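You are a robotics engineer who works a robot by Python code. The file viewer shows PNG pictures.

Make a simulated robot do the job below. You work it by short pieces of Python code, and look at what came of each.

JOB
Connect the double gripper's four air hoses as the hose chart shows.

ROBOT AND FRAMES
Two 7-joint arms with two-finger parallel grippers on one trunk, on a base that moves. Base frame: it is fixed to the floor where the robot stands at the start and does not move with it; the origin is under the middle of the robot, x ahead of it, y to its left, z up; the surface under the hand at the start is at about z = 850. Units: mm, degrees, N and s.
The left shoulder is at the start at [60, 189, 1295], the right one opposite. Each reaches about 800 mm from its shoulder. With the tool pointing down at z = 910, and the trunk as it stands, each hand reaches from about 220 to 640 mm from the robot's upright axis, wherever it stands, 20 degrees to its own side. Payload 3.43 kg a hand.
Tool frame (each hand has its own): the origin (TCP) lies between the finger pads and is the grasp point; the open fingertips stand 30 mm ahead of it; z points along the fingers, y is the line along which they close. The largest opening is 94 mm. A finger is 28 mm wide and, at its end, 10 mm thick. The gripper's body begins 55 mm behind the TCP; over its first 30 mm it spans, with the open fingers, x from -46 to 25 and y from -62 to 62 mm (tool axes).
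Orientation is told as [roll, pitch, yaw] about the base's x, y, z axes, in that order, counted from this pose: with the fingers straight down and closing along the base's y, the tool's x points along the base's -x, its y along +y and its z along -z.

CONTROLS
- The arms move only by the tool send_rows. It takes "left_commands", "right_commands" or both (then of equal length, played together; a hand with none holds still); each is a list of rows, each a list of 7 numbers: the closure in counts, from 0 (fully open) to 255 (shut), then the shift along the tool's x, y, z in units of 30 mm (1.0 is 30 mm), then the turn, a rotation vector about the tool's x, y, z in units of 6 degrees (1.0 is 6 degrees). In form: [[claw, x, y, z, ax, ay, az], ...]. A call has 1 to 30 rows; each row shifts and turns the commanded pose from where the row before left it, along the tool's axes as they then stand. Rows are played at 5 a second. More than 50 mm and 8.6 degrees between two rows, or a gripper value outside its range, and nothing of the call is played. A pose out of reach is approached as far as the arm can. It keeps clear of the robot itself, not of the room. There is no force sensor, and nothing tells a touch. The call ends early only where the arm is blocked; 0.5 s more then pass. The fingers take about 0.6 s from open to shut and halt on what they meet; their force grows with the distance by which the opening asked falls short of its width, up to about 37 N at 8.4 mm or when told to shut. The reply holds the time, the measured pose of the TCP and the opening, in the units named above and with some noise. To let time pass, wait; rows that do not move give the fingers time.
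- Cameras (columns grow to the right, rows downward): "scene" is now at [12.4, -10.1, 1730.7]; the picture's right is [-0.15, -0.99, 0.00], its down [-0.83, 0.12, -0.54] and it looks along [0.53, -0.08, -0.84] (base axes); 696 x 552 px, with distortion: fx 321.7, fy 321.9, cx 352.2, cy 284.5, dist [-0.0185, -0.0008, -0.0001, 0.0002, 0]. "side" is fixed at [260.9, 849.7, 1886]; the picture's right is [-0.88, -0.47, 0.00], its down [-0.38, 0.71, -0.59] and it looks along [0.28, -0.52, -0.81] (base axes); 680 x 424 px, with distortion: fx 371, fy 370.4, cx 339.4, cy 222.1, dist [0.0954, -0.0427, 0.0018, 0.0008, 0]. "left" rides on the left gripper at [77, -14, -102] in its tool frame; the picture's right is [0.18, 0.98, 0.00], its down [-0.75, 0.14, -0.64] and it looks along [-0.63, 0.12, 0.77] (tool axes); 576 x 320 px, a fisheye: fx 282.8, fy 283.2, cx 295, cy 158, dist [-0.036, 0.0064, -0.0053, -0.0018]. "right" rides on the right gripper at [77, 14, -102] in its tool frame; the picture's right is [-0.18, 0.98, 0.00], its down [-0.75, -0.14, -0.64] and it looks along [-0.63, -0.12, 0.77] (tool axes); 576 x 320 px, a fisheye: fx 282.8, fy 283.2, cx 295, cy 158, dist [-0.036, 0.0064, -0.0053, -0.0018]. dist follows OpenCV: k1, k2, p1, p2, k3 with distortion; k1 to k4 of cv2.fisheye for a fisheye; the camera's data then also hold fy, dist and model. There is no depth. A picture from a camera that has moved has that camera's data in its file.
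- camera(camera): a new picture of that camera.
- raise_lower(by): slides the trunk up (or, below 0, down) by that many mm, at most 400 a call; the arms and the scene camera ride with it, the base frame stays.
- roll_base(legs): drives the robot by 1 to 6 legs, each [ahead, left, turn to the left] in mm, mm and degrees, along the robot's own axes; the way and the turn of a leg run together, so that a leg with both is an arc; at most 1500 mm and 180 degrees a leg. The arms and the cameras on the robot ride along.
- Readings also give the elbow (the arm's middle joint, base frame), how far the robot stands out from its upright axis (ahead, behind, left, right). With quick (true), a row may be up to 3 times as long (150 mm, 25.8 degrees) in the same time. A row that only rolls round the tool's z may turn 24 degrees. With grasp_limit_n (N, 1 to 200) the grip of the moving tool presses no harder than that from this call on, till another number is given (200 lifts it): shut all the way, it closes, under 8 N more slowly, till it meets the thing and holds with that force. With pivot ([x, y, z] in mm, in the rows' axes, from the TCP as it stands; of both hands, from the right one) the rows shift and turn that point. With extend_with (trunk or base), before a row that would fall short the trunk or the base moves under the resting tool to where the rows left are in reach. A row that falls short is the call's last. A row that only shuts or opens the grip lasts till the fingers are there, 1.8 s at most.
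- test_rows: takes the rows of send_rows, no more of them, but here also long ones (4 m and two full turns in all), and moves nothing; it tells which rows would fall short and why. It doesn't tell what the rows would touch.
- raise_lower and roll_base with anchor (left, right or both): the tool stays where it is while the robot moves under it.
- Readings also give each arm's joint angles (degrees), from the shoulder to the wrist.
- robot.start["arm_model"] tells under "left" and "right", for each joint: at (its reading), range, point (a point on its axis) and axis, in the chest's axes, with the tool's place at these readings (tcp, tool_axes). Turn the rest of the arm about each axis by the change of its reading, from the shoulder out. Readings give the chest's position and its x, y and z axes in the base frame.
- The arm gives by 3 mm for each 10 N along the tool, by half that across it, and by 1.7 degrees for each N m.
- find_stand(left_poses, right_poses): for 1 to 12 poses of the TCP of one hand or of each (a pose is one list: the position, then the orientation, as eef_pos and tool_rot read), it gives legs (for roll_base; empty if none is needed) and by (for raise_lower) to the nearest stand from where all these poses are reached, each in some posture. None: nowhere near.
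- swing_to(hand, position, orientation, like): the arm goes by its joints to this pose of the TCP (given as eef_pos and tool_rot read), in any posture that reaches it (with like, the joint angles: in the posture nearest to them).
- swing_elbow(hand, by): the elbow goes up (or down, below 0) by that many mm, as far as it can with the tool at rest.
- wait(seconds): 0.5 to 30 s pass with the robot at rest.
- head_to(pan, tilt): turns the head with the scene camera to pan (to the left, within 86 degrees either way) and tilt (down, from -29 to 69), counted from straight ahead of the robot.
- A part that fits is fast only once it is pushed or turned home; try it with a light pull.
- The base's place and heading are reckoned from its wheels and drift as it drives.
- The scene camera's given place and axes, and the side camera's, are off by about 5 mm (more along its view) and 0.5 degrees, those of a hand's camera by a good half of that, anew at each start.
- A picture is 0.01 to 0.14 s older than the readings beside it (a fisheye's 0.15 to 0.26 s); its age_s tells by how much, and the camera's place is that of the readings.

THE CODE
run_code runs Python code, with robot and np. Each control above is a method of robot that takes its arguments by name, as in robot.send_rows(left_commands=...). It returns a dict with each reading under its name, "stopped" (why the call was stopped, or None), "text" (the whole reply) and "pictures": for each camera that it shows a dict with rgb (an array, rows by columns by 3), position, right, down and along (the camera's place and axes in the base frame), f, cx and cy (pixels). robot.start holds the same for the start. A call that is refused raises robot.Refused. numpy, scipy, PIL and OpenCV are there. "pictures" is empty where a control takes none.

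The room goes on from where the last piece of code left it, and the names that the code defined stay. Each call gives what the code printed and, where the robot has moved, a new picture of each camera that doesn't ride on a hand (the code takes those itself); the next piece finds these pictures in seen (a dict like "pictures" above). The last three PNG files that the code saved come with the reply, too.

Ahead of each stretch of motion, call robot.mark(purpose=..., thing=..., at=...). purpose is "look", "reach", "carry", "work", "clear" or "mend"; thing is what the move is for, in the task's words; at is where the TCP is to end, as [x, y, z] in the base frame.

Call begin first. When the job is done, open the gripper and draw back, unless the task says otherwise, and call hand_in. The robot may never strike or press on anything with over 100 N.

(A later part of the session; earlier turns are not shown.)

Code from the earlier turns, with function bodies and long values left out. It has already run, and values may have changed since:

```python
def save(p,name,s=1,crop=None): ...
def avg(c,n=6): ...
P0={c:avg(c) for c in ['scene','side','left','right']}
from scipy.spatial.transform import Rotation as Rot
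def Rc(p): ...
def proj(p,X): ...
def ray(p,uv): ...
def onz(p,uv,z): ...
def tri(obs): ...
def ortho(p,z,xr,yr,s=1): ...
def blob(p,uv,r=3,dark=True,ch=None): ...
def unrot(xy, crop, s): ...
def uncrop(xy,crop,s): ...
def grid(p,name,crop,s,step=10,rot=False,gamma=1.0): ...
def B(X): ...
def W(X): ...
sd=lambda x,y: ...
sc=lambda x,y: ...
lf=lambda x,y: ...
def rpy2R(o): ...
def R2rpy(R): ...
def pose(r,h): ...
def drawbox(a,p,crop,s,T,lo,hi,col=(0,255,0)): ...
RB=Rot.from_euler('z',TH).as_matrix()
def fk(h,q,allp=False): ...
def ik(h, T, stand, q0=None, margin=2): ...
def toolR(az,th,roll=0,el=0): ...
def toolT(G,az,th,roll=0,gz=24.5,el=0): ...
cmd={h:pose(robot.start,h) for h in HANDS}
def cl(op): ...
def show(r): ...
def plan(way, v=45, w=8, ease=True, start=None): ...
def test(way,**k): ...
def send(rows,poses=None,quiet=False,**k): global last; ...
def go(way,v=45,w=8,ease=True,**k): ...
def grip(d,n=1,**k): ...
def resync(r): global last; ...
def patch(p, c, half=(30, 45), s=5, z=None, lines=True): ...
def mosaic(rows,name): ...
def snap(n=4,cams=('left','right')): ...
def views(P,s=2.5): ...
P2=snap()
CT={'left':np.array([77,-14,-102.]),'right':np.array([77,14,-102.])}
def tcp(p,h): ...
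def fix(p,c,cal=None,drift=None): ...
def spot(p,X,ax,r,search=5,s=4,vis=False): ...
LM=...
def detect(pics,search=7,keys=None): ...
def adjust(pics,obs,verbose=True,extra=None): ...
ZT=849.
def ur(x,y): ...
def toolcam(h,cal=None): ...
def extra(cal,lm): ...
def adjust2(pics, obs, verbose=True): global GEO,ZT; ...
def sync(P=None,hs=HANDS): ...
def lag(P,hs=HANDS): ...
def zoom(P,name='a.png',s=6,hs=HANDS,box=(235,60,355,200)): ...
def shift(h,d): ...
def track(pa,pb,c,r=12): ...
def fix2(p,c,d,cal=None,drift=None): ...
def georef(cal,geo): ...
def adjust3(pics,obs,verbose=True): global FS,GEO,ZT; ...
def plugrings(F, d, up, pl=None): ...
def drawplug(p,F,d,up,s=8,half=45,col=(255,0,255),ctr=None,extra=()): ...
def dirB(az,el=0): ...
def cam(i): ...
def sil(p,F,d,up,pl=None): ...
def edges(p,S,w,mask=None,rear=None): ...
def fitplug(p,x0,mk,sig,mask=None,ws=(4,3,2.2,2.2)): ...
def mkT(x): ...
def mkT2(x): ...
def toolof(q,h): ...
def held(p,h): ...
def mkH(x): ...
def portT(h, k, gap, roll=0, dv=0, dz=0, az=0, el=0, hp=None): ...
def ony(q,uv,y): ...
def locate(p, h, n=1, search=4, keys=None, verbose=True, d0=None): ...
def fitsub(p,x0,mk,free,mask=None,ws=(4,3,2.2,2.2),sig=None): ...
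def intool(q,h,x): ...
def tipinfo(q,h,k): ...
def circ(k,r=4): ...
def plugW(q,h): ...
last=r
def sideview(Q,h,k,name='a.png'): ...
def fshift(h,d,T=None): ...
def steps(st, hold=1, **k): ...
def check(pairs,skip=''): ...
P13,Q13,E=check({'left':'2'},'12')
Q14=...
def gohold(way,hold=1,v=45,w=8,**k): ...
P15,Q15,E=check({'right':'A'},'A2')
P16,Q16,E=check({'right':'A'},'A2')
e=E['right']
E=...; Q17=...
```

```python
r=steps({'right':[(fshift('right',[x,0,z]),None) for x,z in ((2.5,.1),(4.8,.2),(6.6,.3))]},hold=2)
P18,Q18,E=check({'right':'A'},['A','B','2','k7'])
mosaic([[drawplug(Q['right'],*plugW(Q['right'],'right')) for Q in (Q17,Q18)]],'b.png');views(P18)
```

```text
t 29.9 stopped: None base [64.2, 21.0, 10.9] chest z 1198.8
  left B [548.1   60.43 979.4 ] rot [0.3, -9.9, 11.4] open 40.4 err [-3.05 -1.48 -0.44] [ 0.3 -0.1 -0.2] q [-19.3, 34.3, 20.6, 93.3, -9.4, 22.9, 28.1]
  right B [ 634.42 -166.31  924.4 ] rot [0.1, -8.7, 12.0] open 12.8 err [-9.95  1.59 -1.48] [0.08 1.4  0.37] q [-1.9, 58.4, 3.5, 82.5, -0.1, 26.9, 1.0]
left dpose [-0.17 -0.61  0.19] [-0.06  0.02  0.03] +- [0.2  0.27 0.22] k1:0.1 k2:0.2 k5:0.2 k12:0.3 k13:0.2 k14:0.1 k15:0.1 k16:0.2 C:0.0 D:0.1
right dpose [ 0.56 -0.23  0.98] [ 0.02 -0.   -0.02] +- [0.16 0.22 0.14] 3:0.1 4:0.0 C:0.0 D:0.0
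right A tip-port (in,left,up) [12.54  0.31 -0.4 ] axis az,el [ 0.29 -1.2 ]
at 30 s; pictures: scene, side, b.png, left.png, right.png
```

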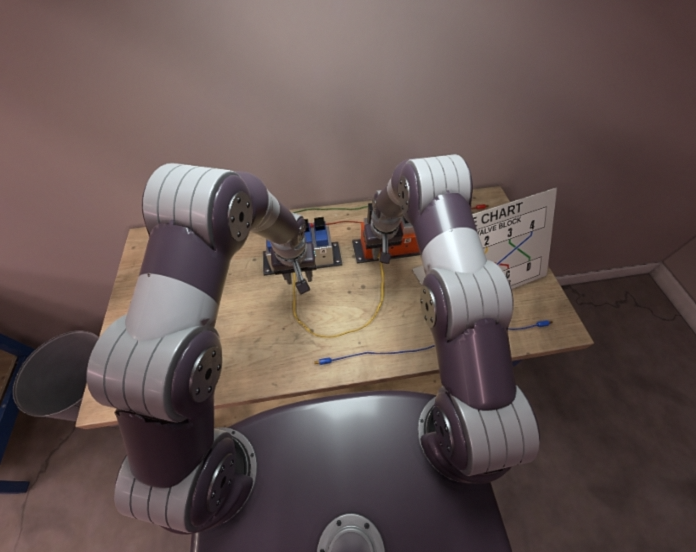

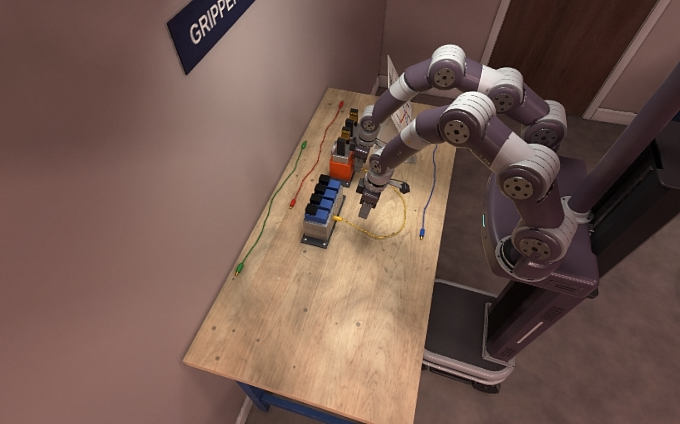

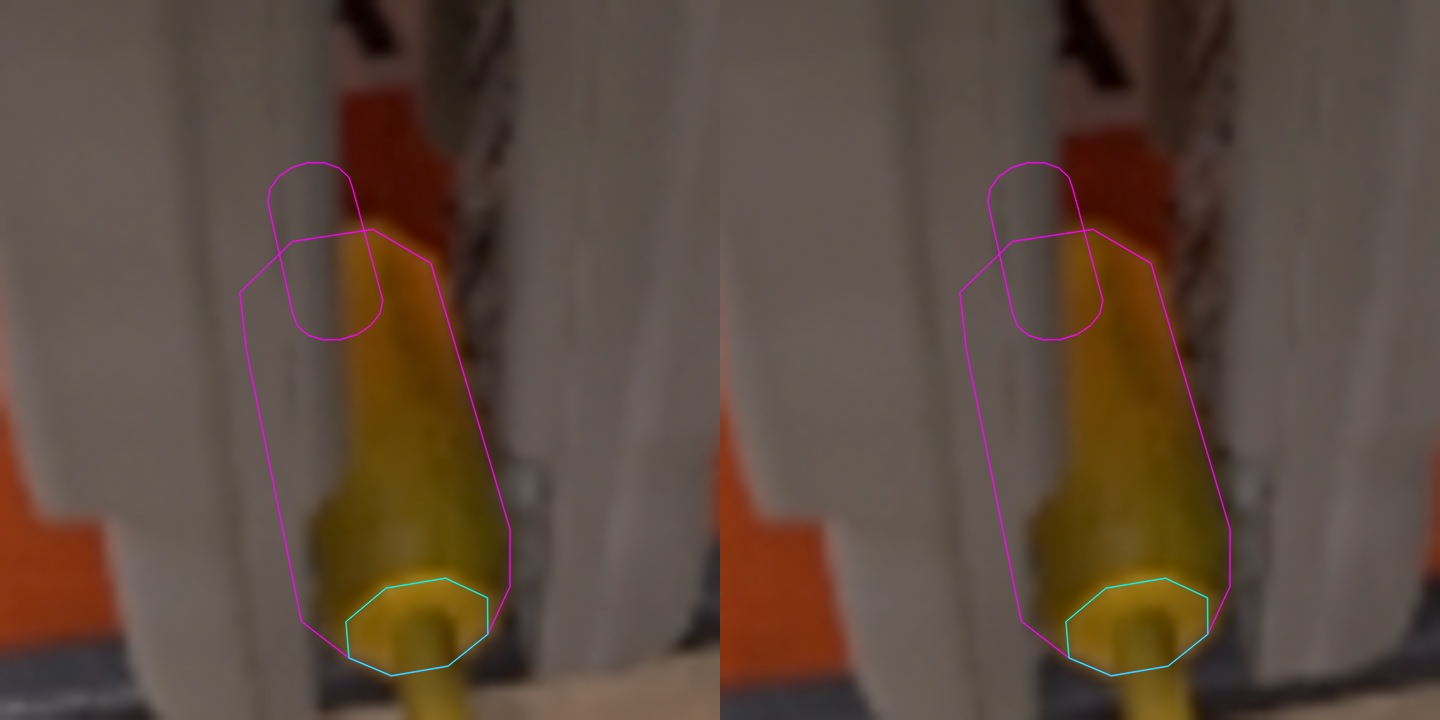

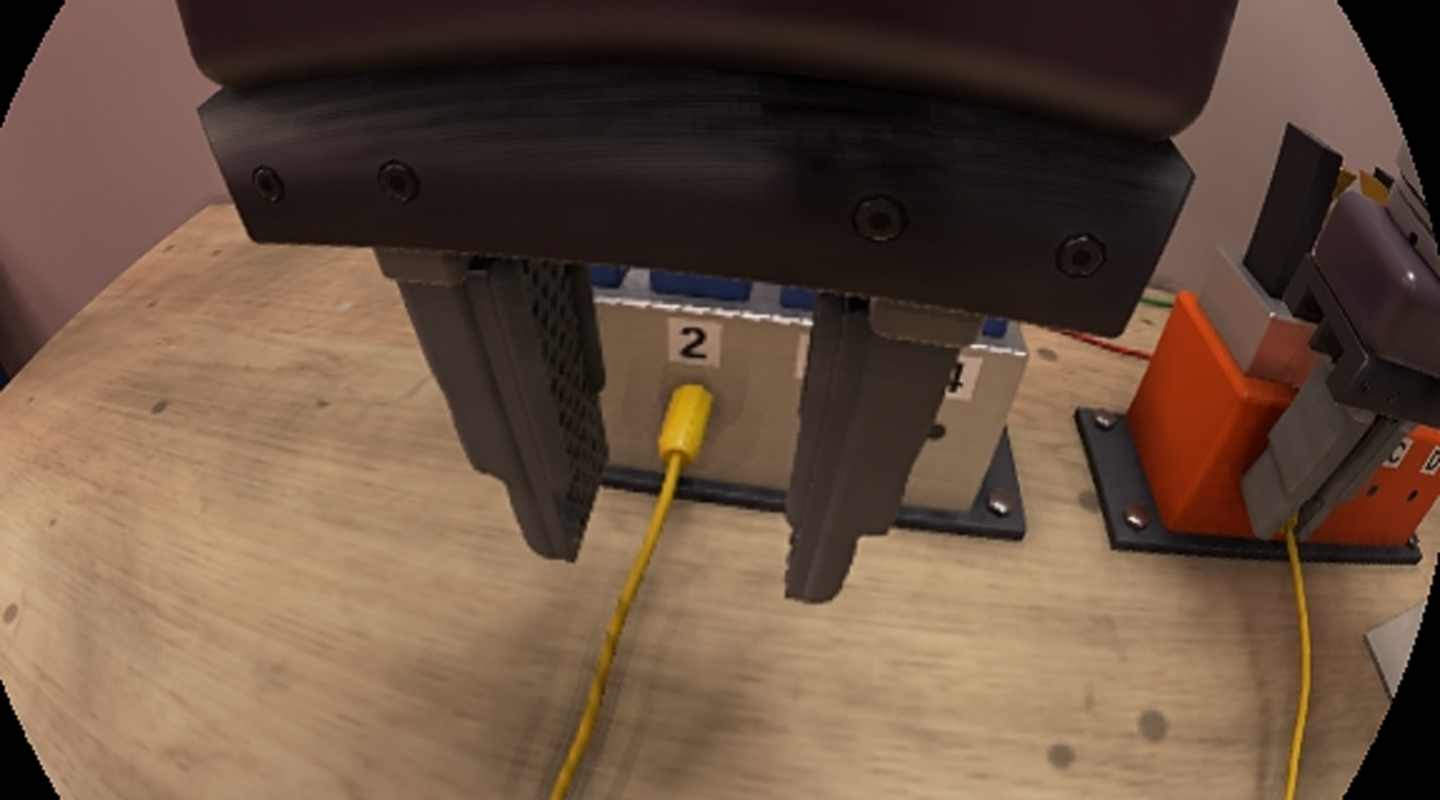

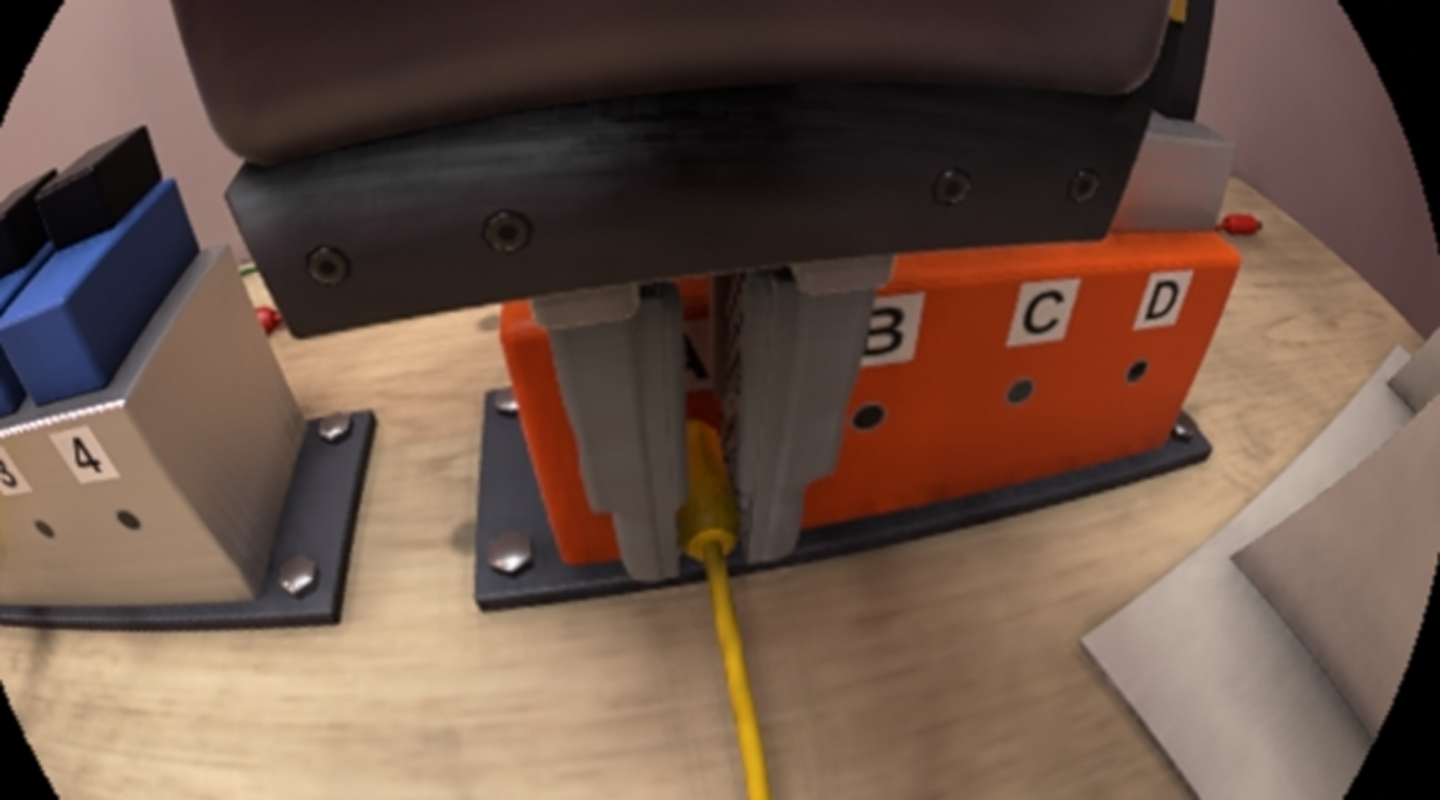

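```python
robot.mark(purpose='work',thing='test pull on yellow plug in port A',at=list(fshift('right',[-11.5,0,0])[0]))
r=steps({'right':[(fshift('right',[x,0,z]),None) for x,z in ((-5,-.5),(-9,-1),(-11.5,-1.3))]},hold=2)
P19,Q19,E=check({'right':'A'},['A','B','2','k7'])
Sc=avg('scene',3);Sd=avg('side',3)
qs=[(cam(0),'scene0'),(cam(3),'scene1'),(cam(4),'side'),(cam(1),'left0'),(fix(P2['scene'],'scene') if 'scene' in P2 else fix(Sc,'scene'),'scene now')]
c0=W([562,-260,1090]);ims=[]
for q,n in [qs[1],qs[2],qs[3],(cam(6),'r1')]:
    uv=proj(q,c0)[0];x0,y0=int(uv[0])-20,int(uv[1])-20;print(n,uv);ims.append(grid(q,None,(max(x0,0),y0,max(x0,0)+40,y0+40),9))
mosaic([ims],'a.png')
```

```text
t 31.0 stopped: None base [64.5, 21.1, 10.9] chest z 1199.2
  left B [551.33  60.82 978.3 ] rot [0.3, -9.8, 11.4] open 40.4 err [ 0.18 -1.09 -1.54] [ 0.3  0.  -0.2] q [-19.3, 33.9, 20.7, 93.7, -9.5, 22.7, 28.3]
  right B [ 633.13 -166.16  924.9 ] rot [0.1, -10.0, 12.1] open 12.8 err [0.26 1.87 0.32] [0.1  0.1  0.47] q [-1.8, 56.7, 4.5, 84.8, -0.1, 23.9, 0.9]
left dpose [ 0.73  0.25 -1.14] [-0.08  0.01  0.06] +- [0.2  0.26 0.22] k1:0.1 k2:0.1 k5:0.3 k12:0.1 k13:0.1 k14:0.1 k15:0.1 k16:0.1 C:0.1 D:0.1
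right dpose [ 0.64 -0.26  0.14] [ 0.04  0.01 -0.04] +- [0.16 0.22 0.14] 3:0.1 4:0.1 C:0.1 D:0.0
right A tip-port (in,left,up) [12.53  0.38 -0.19] axis az,el [ 0.32 -0.02]
scene1 [430.27 225.11]
side [388.85 113.  ]
left0 [ 39.05 160.04]
r1 [199.55 223.93]
at 31 s; pictures: scene, side, a.png
```

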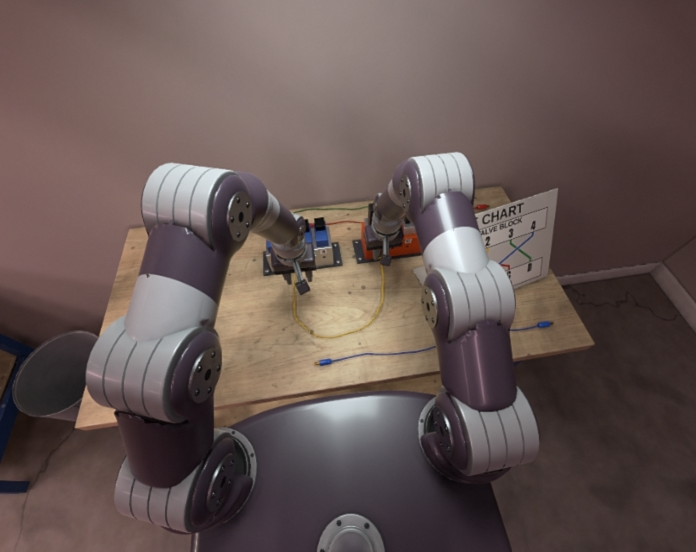

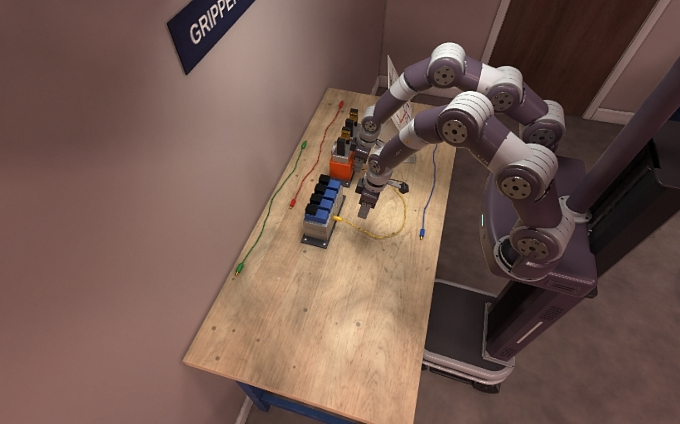

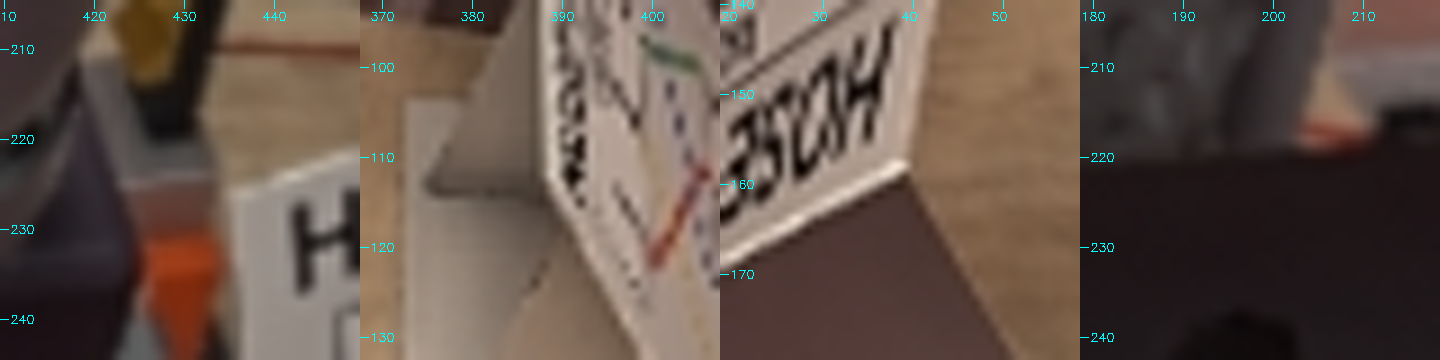

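```python
x=tri([(cam(3),np.array([435,225.3])),(cam(4),np.array([388,113.])),(cam(1),np.array([39.3,158.5]))]);TL=x[0];print(B(TL),x[1])
x=tri([(cam(3),np.array([557.5,188.])),(cam(4),np.array([387.5,55.])),(cam(6),ur(1249,172))]);TR=x[0];print(B(TR),x[1])
BL=onz(cam(6),ur(975,635),ZT);BR=onz(cam(0),sc(955,305),ZT);print(B(BL),B(BR),B(onz(cam(6),ur(850,456),ZT+2)))
g1=onz(Q15['right'],ur(1210,517),ZT+3);print('gusset back',B(g1))
# valve block and orange body, back edges
for nm,uv,z in [('valve back-left bottom',sd(432,706),858),('valve plate back-left',sd(423,727),850),('orange back-left top',uncrop((480,365),(210,70),4),934),('alu back',uncrop((494,342),(210,70),4),967),('jaw back',uncrop((509,275),(210,70),4),1044),('jaw4 front',uncrop((592,160),(210,70),4),1044),('coil4',uncrop((479,425),(210,70),4),990),('coil4 back',uncrop((445,418),(210,70),4),990)]:
    print(nm,B(onz(cam(4),uv,z)))
x=tri([(cam(4),sd(79,225)),(cam(0),np.array([103,46.]))]);print('sign',B(x[0]),x[1])
print('table back edge',[B(onz(cam(4),sd(*q),ZT)) for q in [(68,1080),(300,644),(503,263)]],'front',[B(onz(cam(4),sd(*q),ZT)) for q in [(908,331),(760,1270)]])
print('skirting',[B(onz(cam(4),sd(*q),0)) for q in [(278,1205),(245,1270),(657,260)]])
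grid(P2['left'],'a.png',(0,0,576,320),2.5,20,gamma=.6)
grid(Sc,'b.png',(400,170,696,400),4,20,gamma=.6)
```

```text
[ 567.78 -275.07 1079.48] [array([-0.1,  0.4]), array([-0.2, -0.4]), array([0. , 0.1])]
[ 649.16 -626.72 1079.97] [array([-0.3, -0.3]), array([ 0.3, -0.9]), array([ 0.2, -0.6])]
[ 441.38 -308.43  850.07] [ 524.53 -658.32  850.07] [ 604.06 -265.39  852.07]
gusset back [ 611.49 -338.46  853.07]
valve back-left bottom [735.32 150.05 858.  ]
valve plate back-left [737.48 174.58 850.  ]
orange back-left top [ 735.13 -136.44  934.  ]
alu back [ 721.09 -135.47  967.  ]
jaw back [ 707.9  -138.74 1044.  ]
jaw4 front [ 681.97 -306.5  1044.  ]
coil4 [695.67 -15.6  990.  ]
coil4 back [725.02 -14.79 990.  ]
sign [ 911.06  219.01 1449.9 ] [array([0.1, 0.2]), array([ 0. , -0.2])]
table back edge [array([905.64, 617.78, 850.07]), array([915.72, 107.78, 850.07]), array([ 922.16, -673.82,  850.07])] front [array([ 303.65, -684.23,  850.07]), array([288.78, 585.51, 850.07])]
skirting [array([902.18, 551.57,   0.  ]), array([911.11, 643.05,   0.  ]), array([  923.12, -2010.82,     0.  ])]
at 31 s; pictures: a.png, b.png
```

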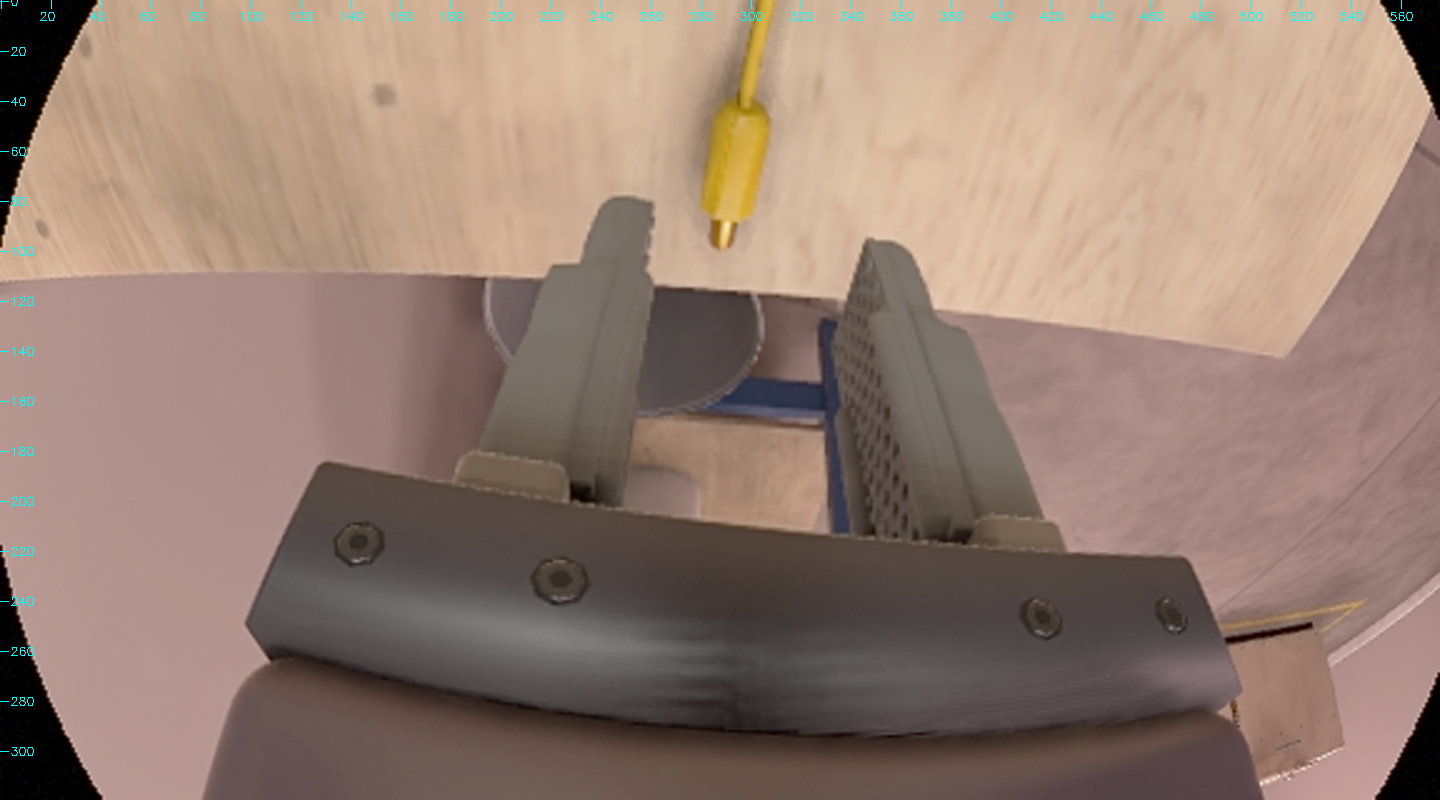

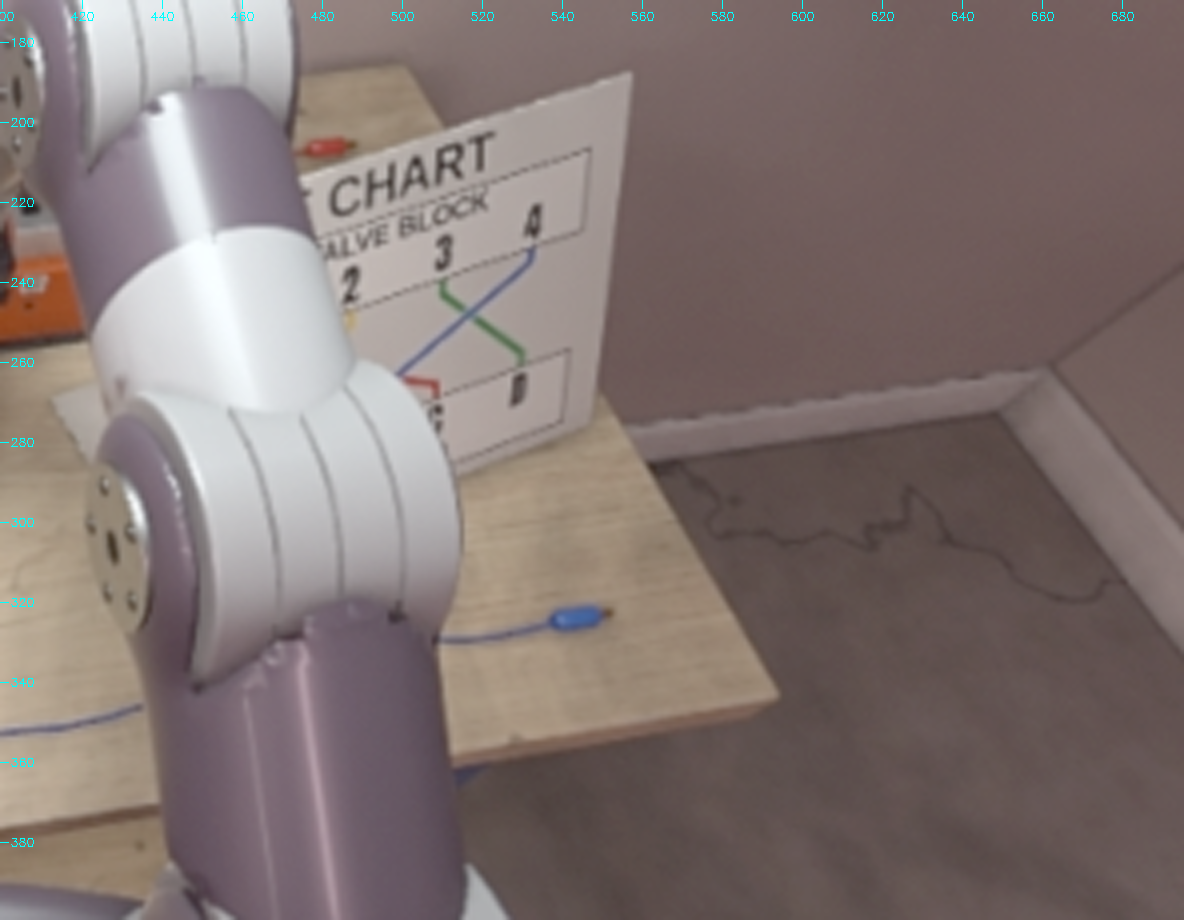

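```python
g=dict(cam(4));g['rgb']=(255*(P0['side']['rgb']/255.)**.6).astype(np.uint8)
mosaic([[ortho(g,z,(-330,330),(-330,330),.9) for z in (190,230,270)]],'a.png')
s=fix(Sc,'scene');s['rgb']=(255*(s['rgb']/255.)**.6).astype(np.uint8)
grid(cam(3),'b.png',(160,360,400,450),6,20,gamma=.55)
grid(P2['right'],'c.png',(0,180,150,320),6,20,gamma=.6,rot=True)
```

```text
at 31 s; pictures: a.png, b.png, c.png
```

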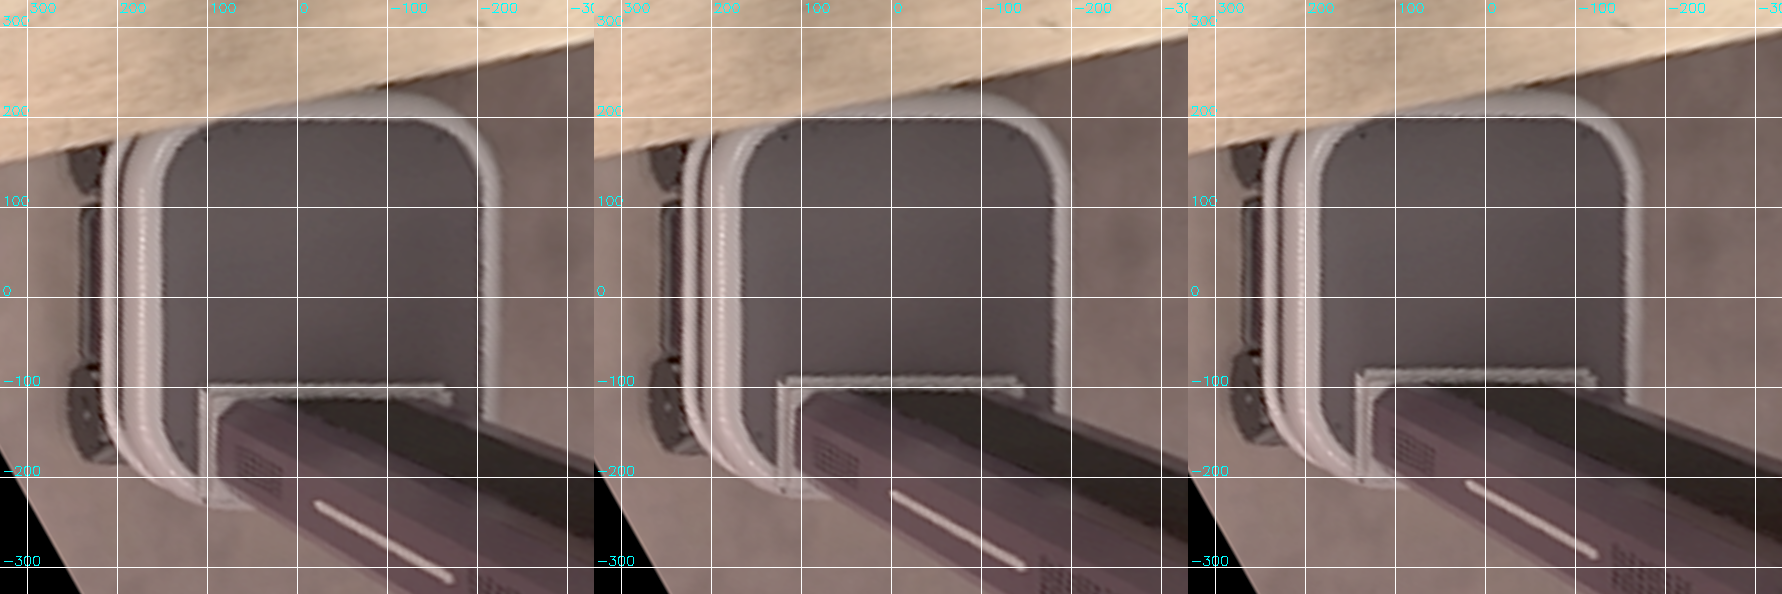

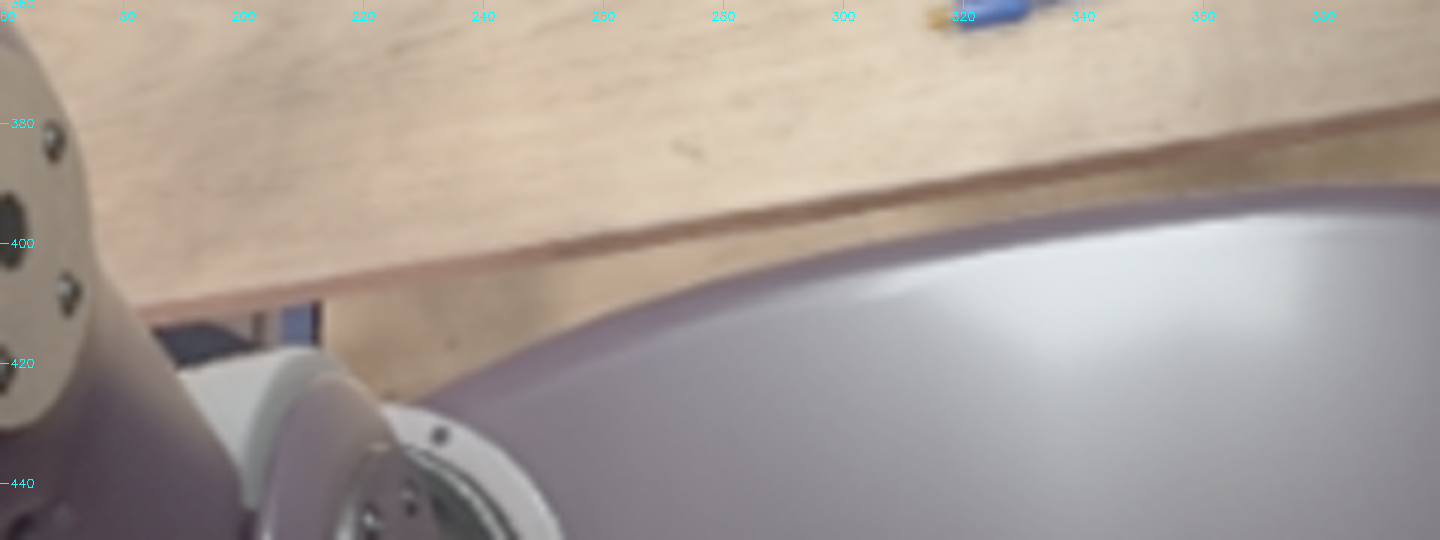

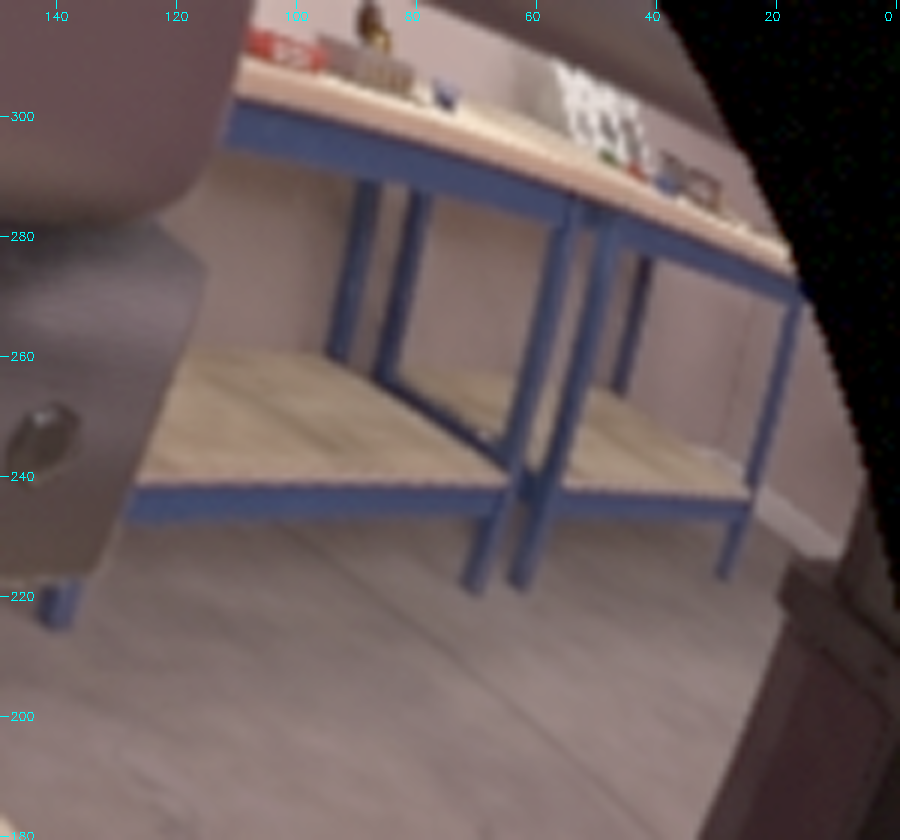

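```python
def boxpts(lo,hi,st=6):
    ax=[np.linspace(a,b,max(2,int((b-a)/st)+1)) for a,b in zip(lo,hi)];G=np.stack(np.meshgrid(*ax,indexing='ij'),-1).reshape(-1,3)
    return G[((G==lo)|(G==hi)).any(1)]@RB.T
def quad(a,b,c,d,n=45):
    s,t=np.meshgrid(np.linspace(0,1,n),np.linspace(0,1,n));s=s.reshape(-1,1);t=t.reshape(-1,1);return (a*(1-s)+b*s)*(1-t)+(d*(1-s)+c*s)*t
ex=(BR-BL)/np.linalg.norm(BR-BL);ey=W([604,-265.4,850])-BL
OBST={'chart':np.vstack([quad(BL,BR,TR,TL,70),quad(BL,BR,BR+ey,BL+ey,25)+[0,0,3],quad(BL+ex*72,BL+ex*72+ey*.95,BL+ex*72+(TL-BL)*.75,BL+ex*72+(TL-BL)*.75,25)]),
 'valve':np.vstack([boxpts([654,-32,850],[737,150,941]),boxpts([658,-26,941],[730,142,971]),boxpts([688,-22,971],[727,140,991]),boxpts([648,-56,850],[742,172,858])]),
 'orange':np.vstack([boxpts([657,-328,850],[738,-134,935]),boxpts([670,-322,935],[724,-134,968]),boxpts([682,-320,968],[712,-134,1046]),boxpts([650,-352,850],[745,-108,858])])}
def wallu(v): return 914.5-0.0114*(v-200)
def sdbox(X,lo,hi):
    lo=np.array(lo);hi=np.array(hi);q=np.abs(X-(lo+hi)/2)-(hi-lo)/2;return np.linalg.norm(np.maximum(q,0),axis=1)+np.minimum(q.max(1),0)
def sdcap(X,a,b,r):
    a=np.array(a,float);b=np.array(b,float);t=np.clip((X-a)@(b-a)/max((b-a)@(b-a),1e-9),0,1);return np.linalg.norm(X-a-t[:,None]*(b-a),axis=1)-r
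def stand_now(r=None):
    r=r or last;return (*r['robot x, y, heading'],r['chest position'][2]) 
def clear(h,T,op=14,st=None,q=None,fingers=True):
    P,R=T;sy=CT[h][1];o=op/2
    boxes={'housing':([-28,-52,-105],[26,52,-55]),'bump':([-46,-28,-100],[-25,28,-55])}
    if fingers: boxes.update({'f+':([-14,o,0],[14,o+10,30]),'f-':([-14,-o-10,0],[14,-o,30]),'F+':([-16,o,-55],[16,o+17,0]),'F-':([-16,-o-17,-55],[16,-o,0])})
    caps={'flange':([0,0,-135],[0,0,-200],43),'j6':([0,0,-205],[0,0,-205],62),'cam':([88,sy,-110],[88,sy,-110],26),'boom':([35,0,-135],[80,sy,-115],14)}
    if q is not None:
        Rs=Rot.from_euler('z',st[2],degrees=True).as_matrix();pts=[R.T@(Rs@p+np.array([st[0],st[1],st[3]])-P) for p in fk(h,q,True)[2]]
        caps['forearm']=(pts[3],pts[5],50);caps['upper']=(pts[2],pts[3],65)
    out={}
    for n,X in OBST.items():
        Y=(X-P)@R;Y=Y[np.linalg.norm(Y-[0,0,-100],axis=1)<(650 if q is not None else 350)]
        if len(Y)==0: continue
        d={k:sdbox(Y,*b).min() for k,b in boxes.items()};d.update({k:sdcap(Y,*c).min() for k,c in caps.items()});k=min(d,key=d.get);out[n]=(round(d[k]),k)
    d={}
    for k,(lo,hi) in boxes.items():
        C=(np.array([[x,y,z] for x in(lo[0],hi[0]) for y in(lo[1],hi[1]) for z in(lo[2],hi[2])])@R.T+P)@RB;d[k]=(wallu(C[:,1])-C[:,0]).min()
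    for k,(a,b,rr) in caps.items():
        C=(np.array([a,b],float)@R.T+P)@RB;d[k]=(wallu(C[:,1])-C[:,0]).min()-rr
    k=min(d,key=d.get);out['wall']=(round(d[k]),k);return out
def audit(way,st=None,q0=None,start=None,op=30,**k):
    rows,poses=plan(way,start=start,**k);st=st or stand_now();qs={}
    for h in poses:
        q=(q0 or {}).get(h,last[h+'_joint angles']);best={};emax=0;j6=[]
        for i,T in enumerate(poses[h]):
            q,e=ik(h,T,st,q);emax=max(emax,e);j6.append(q[5])
            for n,(d,part) in clear(h,T,op,st,q).items():
                if n not in best or d<best[n][0]: best[n]=(d,part,i)
        print(h,len(poses[h]),'rows',best,'ik err',round(emax,1),'j6',np.round([min(j6),max(j6)]),'q end',q.round());qs[h]=q
    return {h:poses[h][-1] for h in poses},qs
def graspT(F,az,th,z=0,roll=0,back=17.6):
    # F: front-face centre on the bench (bench coords u,v); TCP such that the low finger corner just meets the bench
    G=np.array([F[0]-back*np.cos(np.radians(az)),F[1]-back*np.sin(np.radians(az)),ZT+6.85+z])
    gz=30-(6.85-13*np.sin(np.radians(th)))/np.cos(np.radians(th))-.3
    return toolT(G,az,th,roll,gz)
print(B(graspT((483,-40),-93,10)[0]))
mosaic([[patch(cam(6),(377,-575,ZT+7),s=8),patch(fix(Sc,'scene'),(377,-575,ZT+7),s=8)],[patch(cam(14),(360,25,ZT+7),s=8),patch(fix(Sc,'scene'),(360,25,ZT+7),s=8)]],'a.png')
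```

```text
[484.15 -18.08 881.58]
at 31 s; pictures: a.png
```

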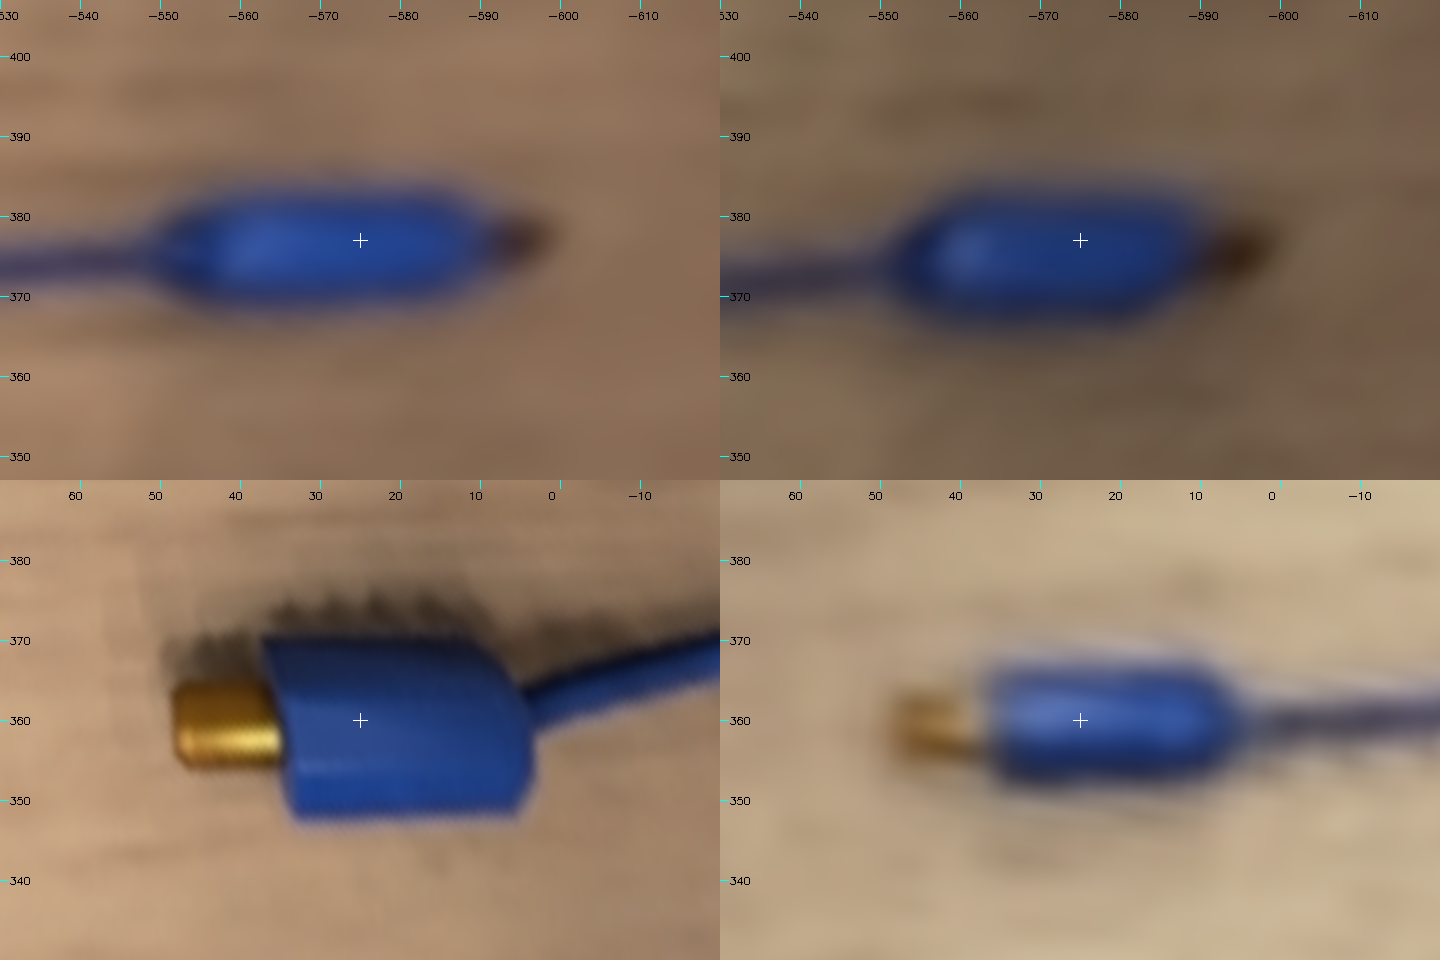

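```python
cmd['left']=toolof(Q19['left'],'left')
st0={'left':cmd['left'],'right':toolof(Q19['right'],'right')}
way={'left':[(toolT([530,55,958],5,9),40),(toolT([470,45,960],25,6),40),(toolT([410,30,950],55,4),40),(toolT([372,22,930],80,8),36),(graspT((359.5,35),91,10,z=26),32)],
     'right':[((st0['right'][0]+W([-14,0,28]),st0['right'][1]),36),(toolT([490,-170,965],-15,3),40),(toolT([395,-290,965],-50,0),40),(toolT([380,-490,935],-78,7),36),(graspT((376.5,-585),-88.5,10,z=26),32)]}
audit(way,start=st0);test(way)
```

```text
left 17 rows {'chart': (214, 'cam', 16), 'valve': (100, 'f-', 0), 'orange': (188, 'housing', 0), 'wall': (344, 'bump', 0)} ik err 0.0 j6 [20. 22.] q end [-43.  26.  43.  99. -21.  20. 154.]
right 17 rows {'chart': (56, 'housing', 2), 'valve': (95, 'housing', 0), 'orange': (11, 'f-', 0), 'wall': (256, 'bump', 0)} ik err 0.0 j6 [13. 25.] q end [ 54.  52.  11.  92. -19.  18.  52.]
17 rows; every row is in reach
at 31 s; pictures: scene, side
```

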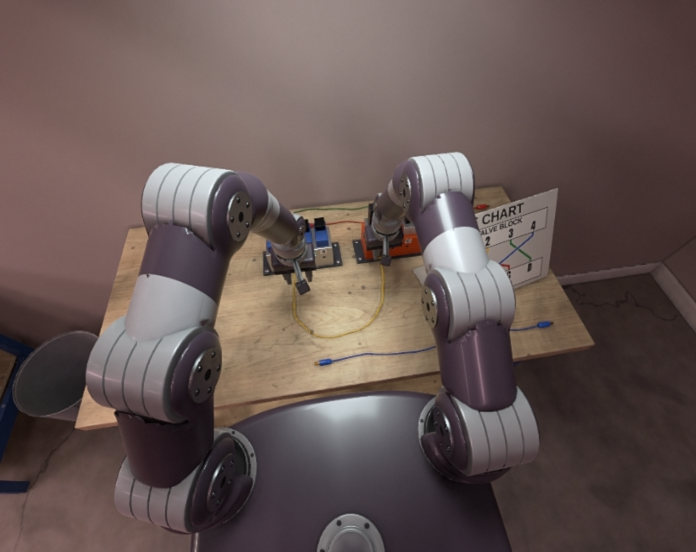

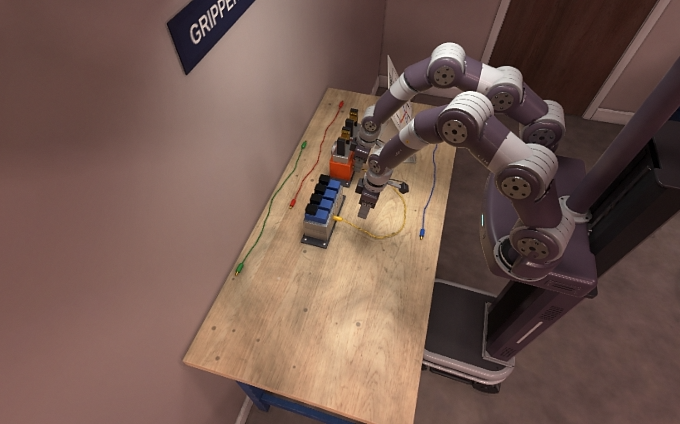

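```python
robot.mark(purpose='clear',thing='yellow plug in port A',at=list(way['right'][0][0][0]))
r=steps({'right':[(fshift('right',[1.5,0,0]),None),(fshift('right',[1.5,0,0]),34)]},hold=1,quiet=True)
robot.mark(purpose='reach',thing='blue hose plugs',at=list(graspT((376.5,-585),-88.5,10)[0]))
r=gohold(way)
P20=snap();views(P20);Q20={};ims=[];XB={}
for h,x0 in [('left',[359.5,35,856.9,91]),('right',[376.5,-585,856.9,-88.5])]:
    q,d=locate(P20[h],h,keys=[k for k in LM if k not in '2A']);Q20[h]=q;x,n,e=fitsub(q,x0,mkT,[0,1,3],ws=(7,5,3,2.2,2.2));XB[h]=x;print(x,n,e,'tool',intool(q,h,x),B(toolof(q,h)[0])-B(cmd[h][0]));ims.append(drawplug(q,*mkT(x)))
mosaic([ims],'a.png')
```

```text
t 35.9 stopped: None base [64.3, 21.1, 10.9] chest z 1209.7
  left B [358.97  12.43 908.4 ] rot [0.0, -9.7, 102.2] open 32.3 err [-0.92 -0.62  0.82] [-0.3  -0.01  0.2 ] q [-42.7, 26.8, 43.6, 99.0, -21.9, 18.5, 155.3]
  right B [ 376.51 -562.88  907.1 ] rot [0.2, -9.8, -77.4] open 32.4 err [ 0.59  0.18 -0.48] [ 0.21 -0.19  0.13] q [54.2, 50.4, 15.6, 89.9, -19.0, 16.5, 52.0]
left dpose [-0.47 -1.07 -1.36] [-0.02  0.04  0.12] +- [0.23 0.51 0.51] k3:0.3 k10:0.3 k11:0.3 k16:0.3
[358.75  35.19 856.9   91.48] 90 0.12112614435755198 tool [-14.75   0.42  54.4    9.72   0.04] [-0.04 -1.56  0.45]
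no landmarks
[ 376.39 -582.7   856.9   -87.96] 86 0.11146275704430693 tool [-11.97  -2.19  51.32   9.84   0.39] [ 1.95  0.98 -2.15]
at 36 s; pictures: scene, side, left.png, right.png, a.png
```

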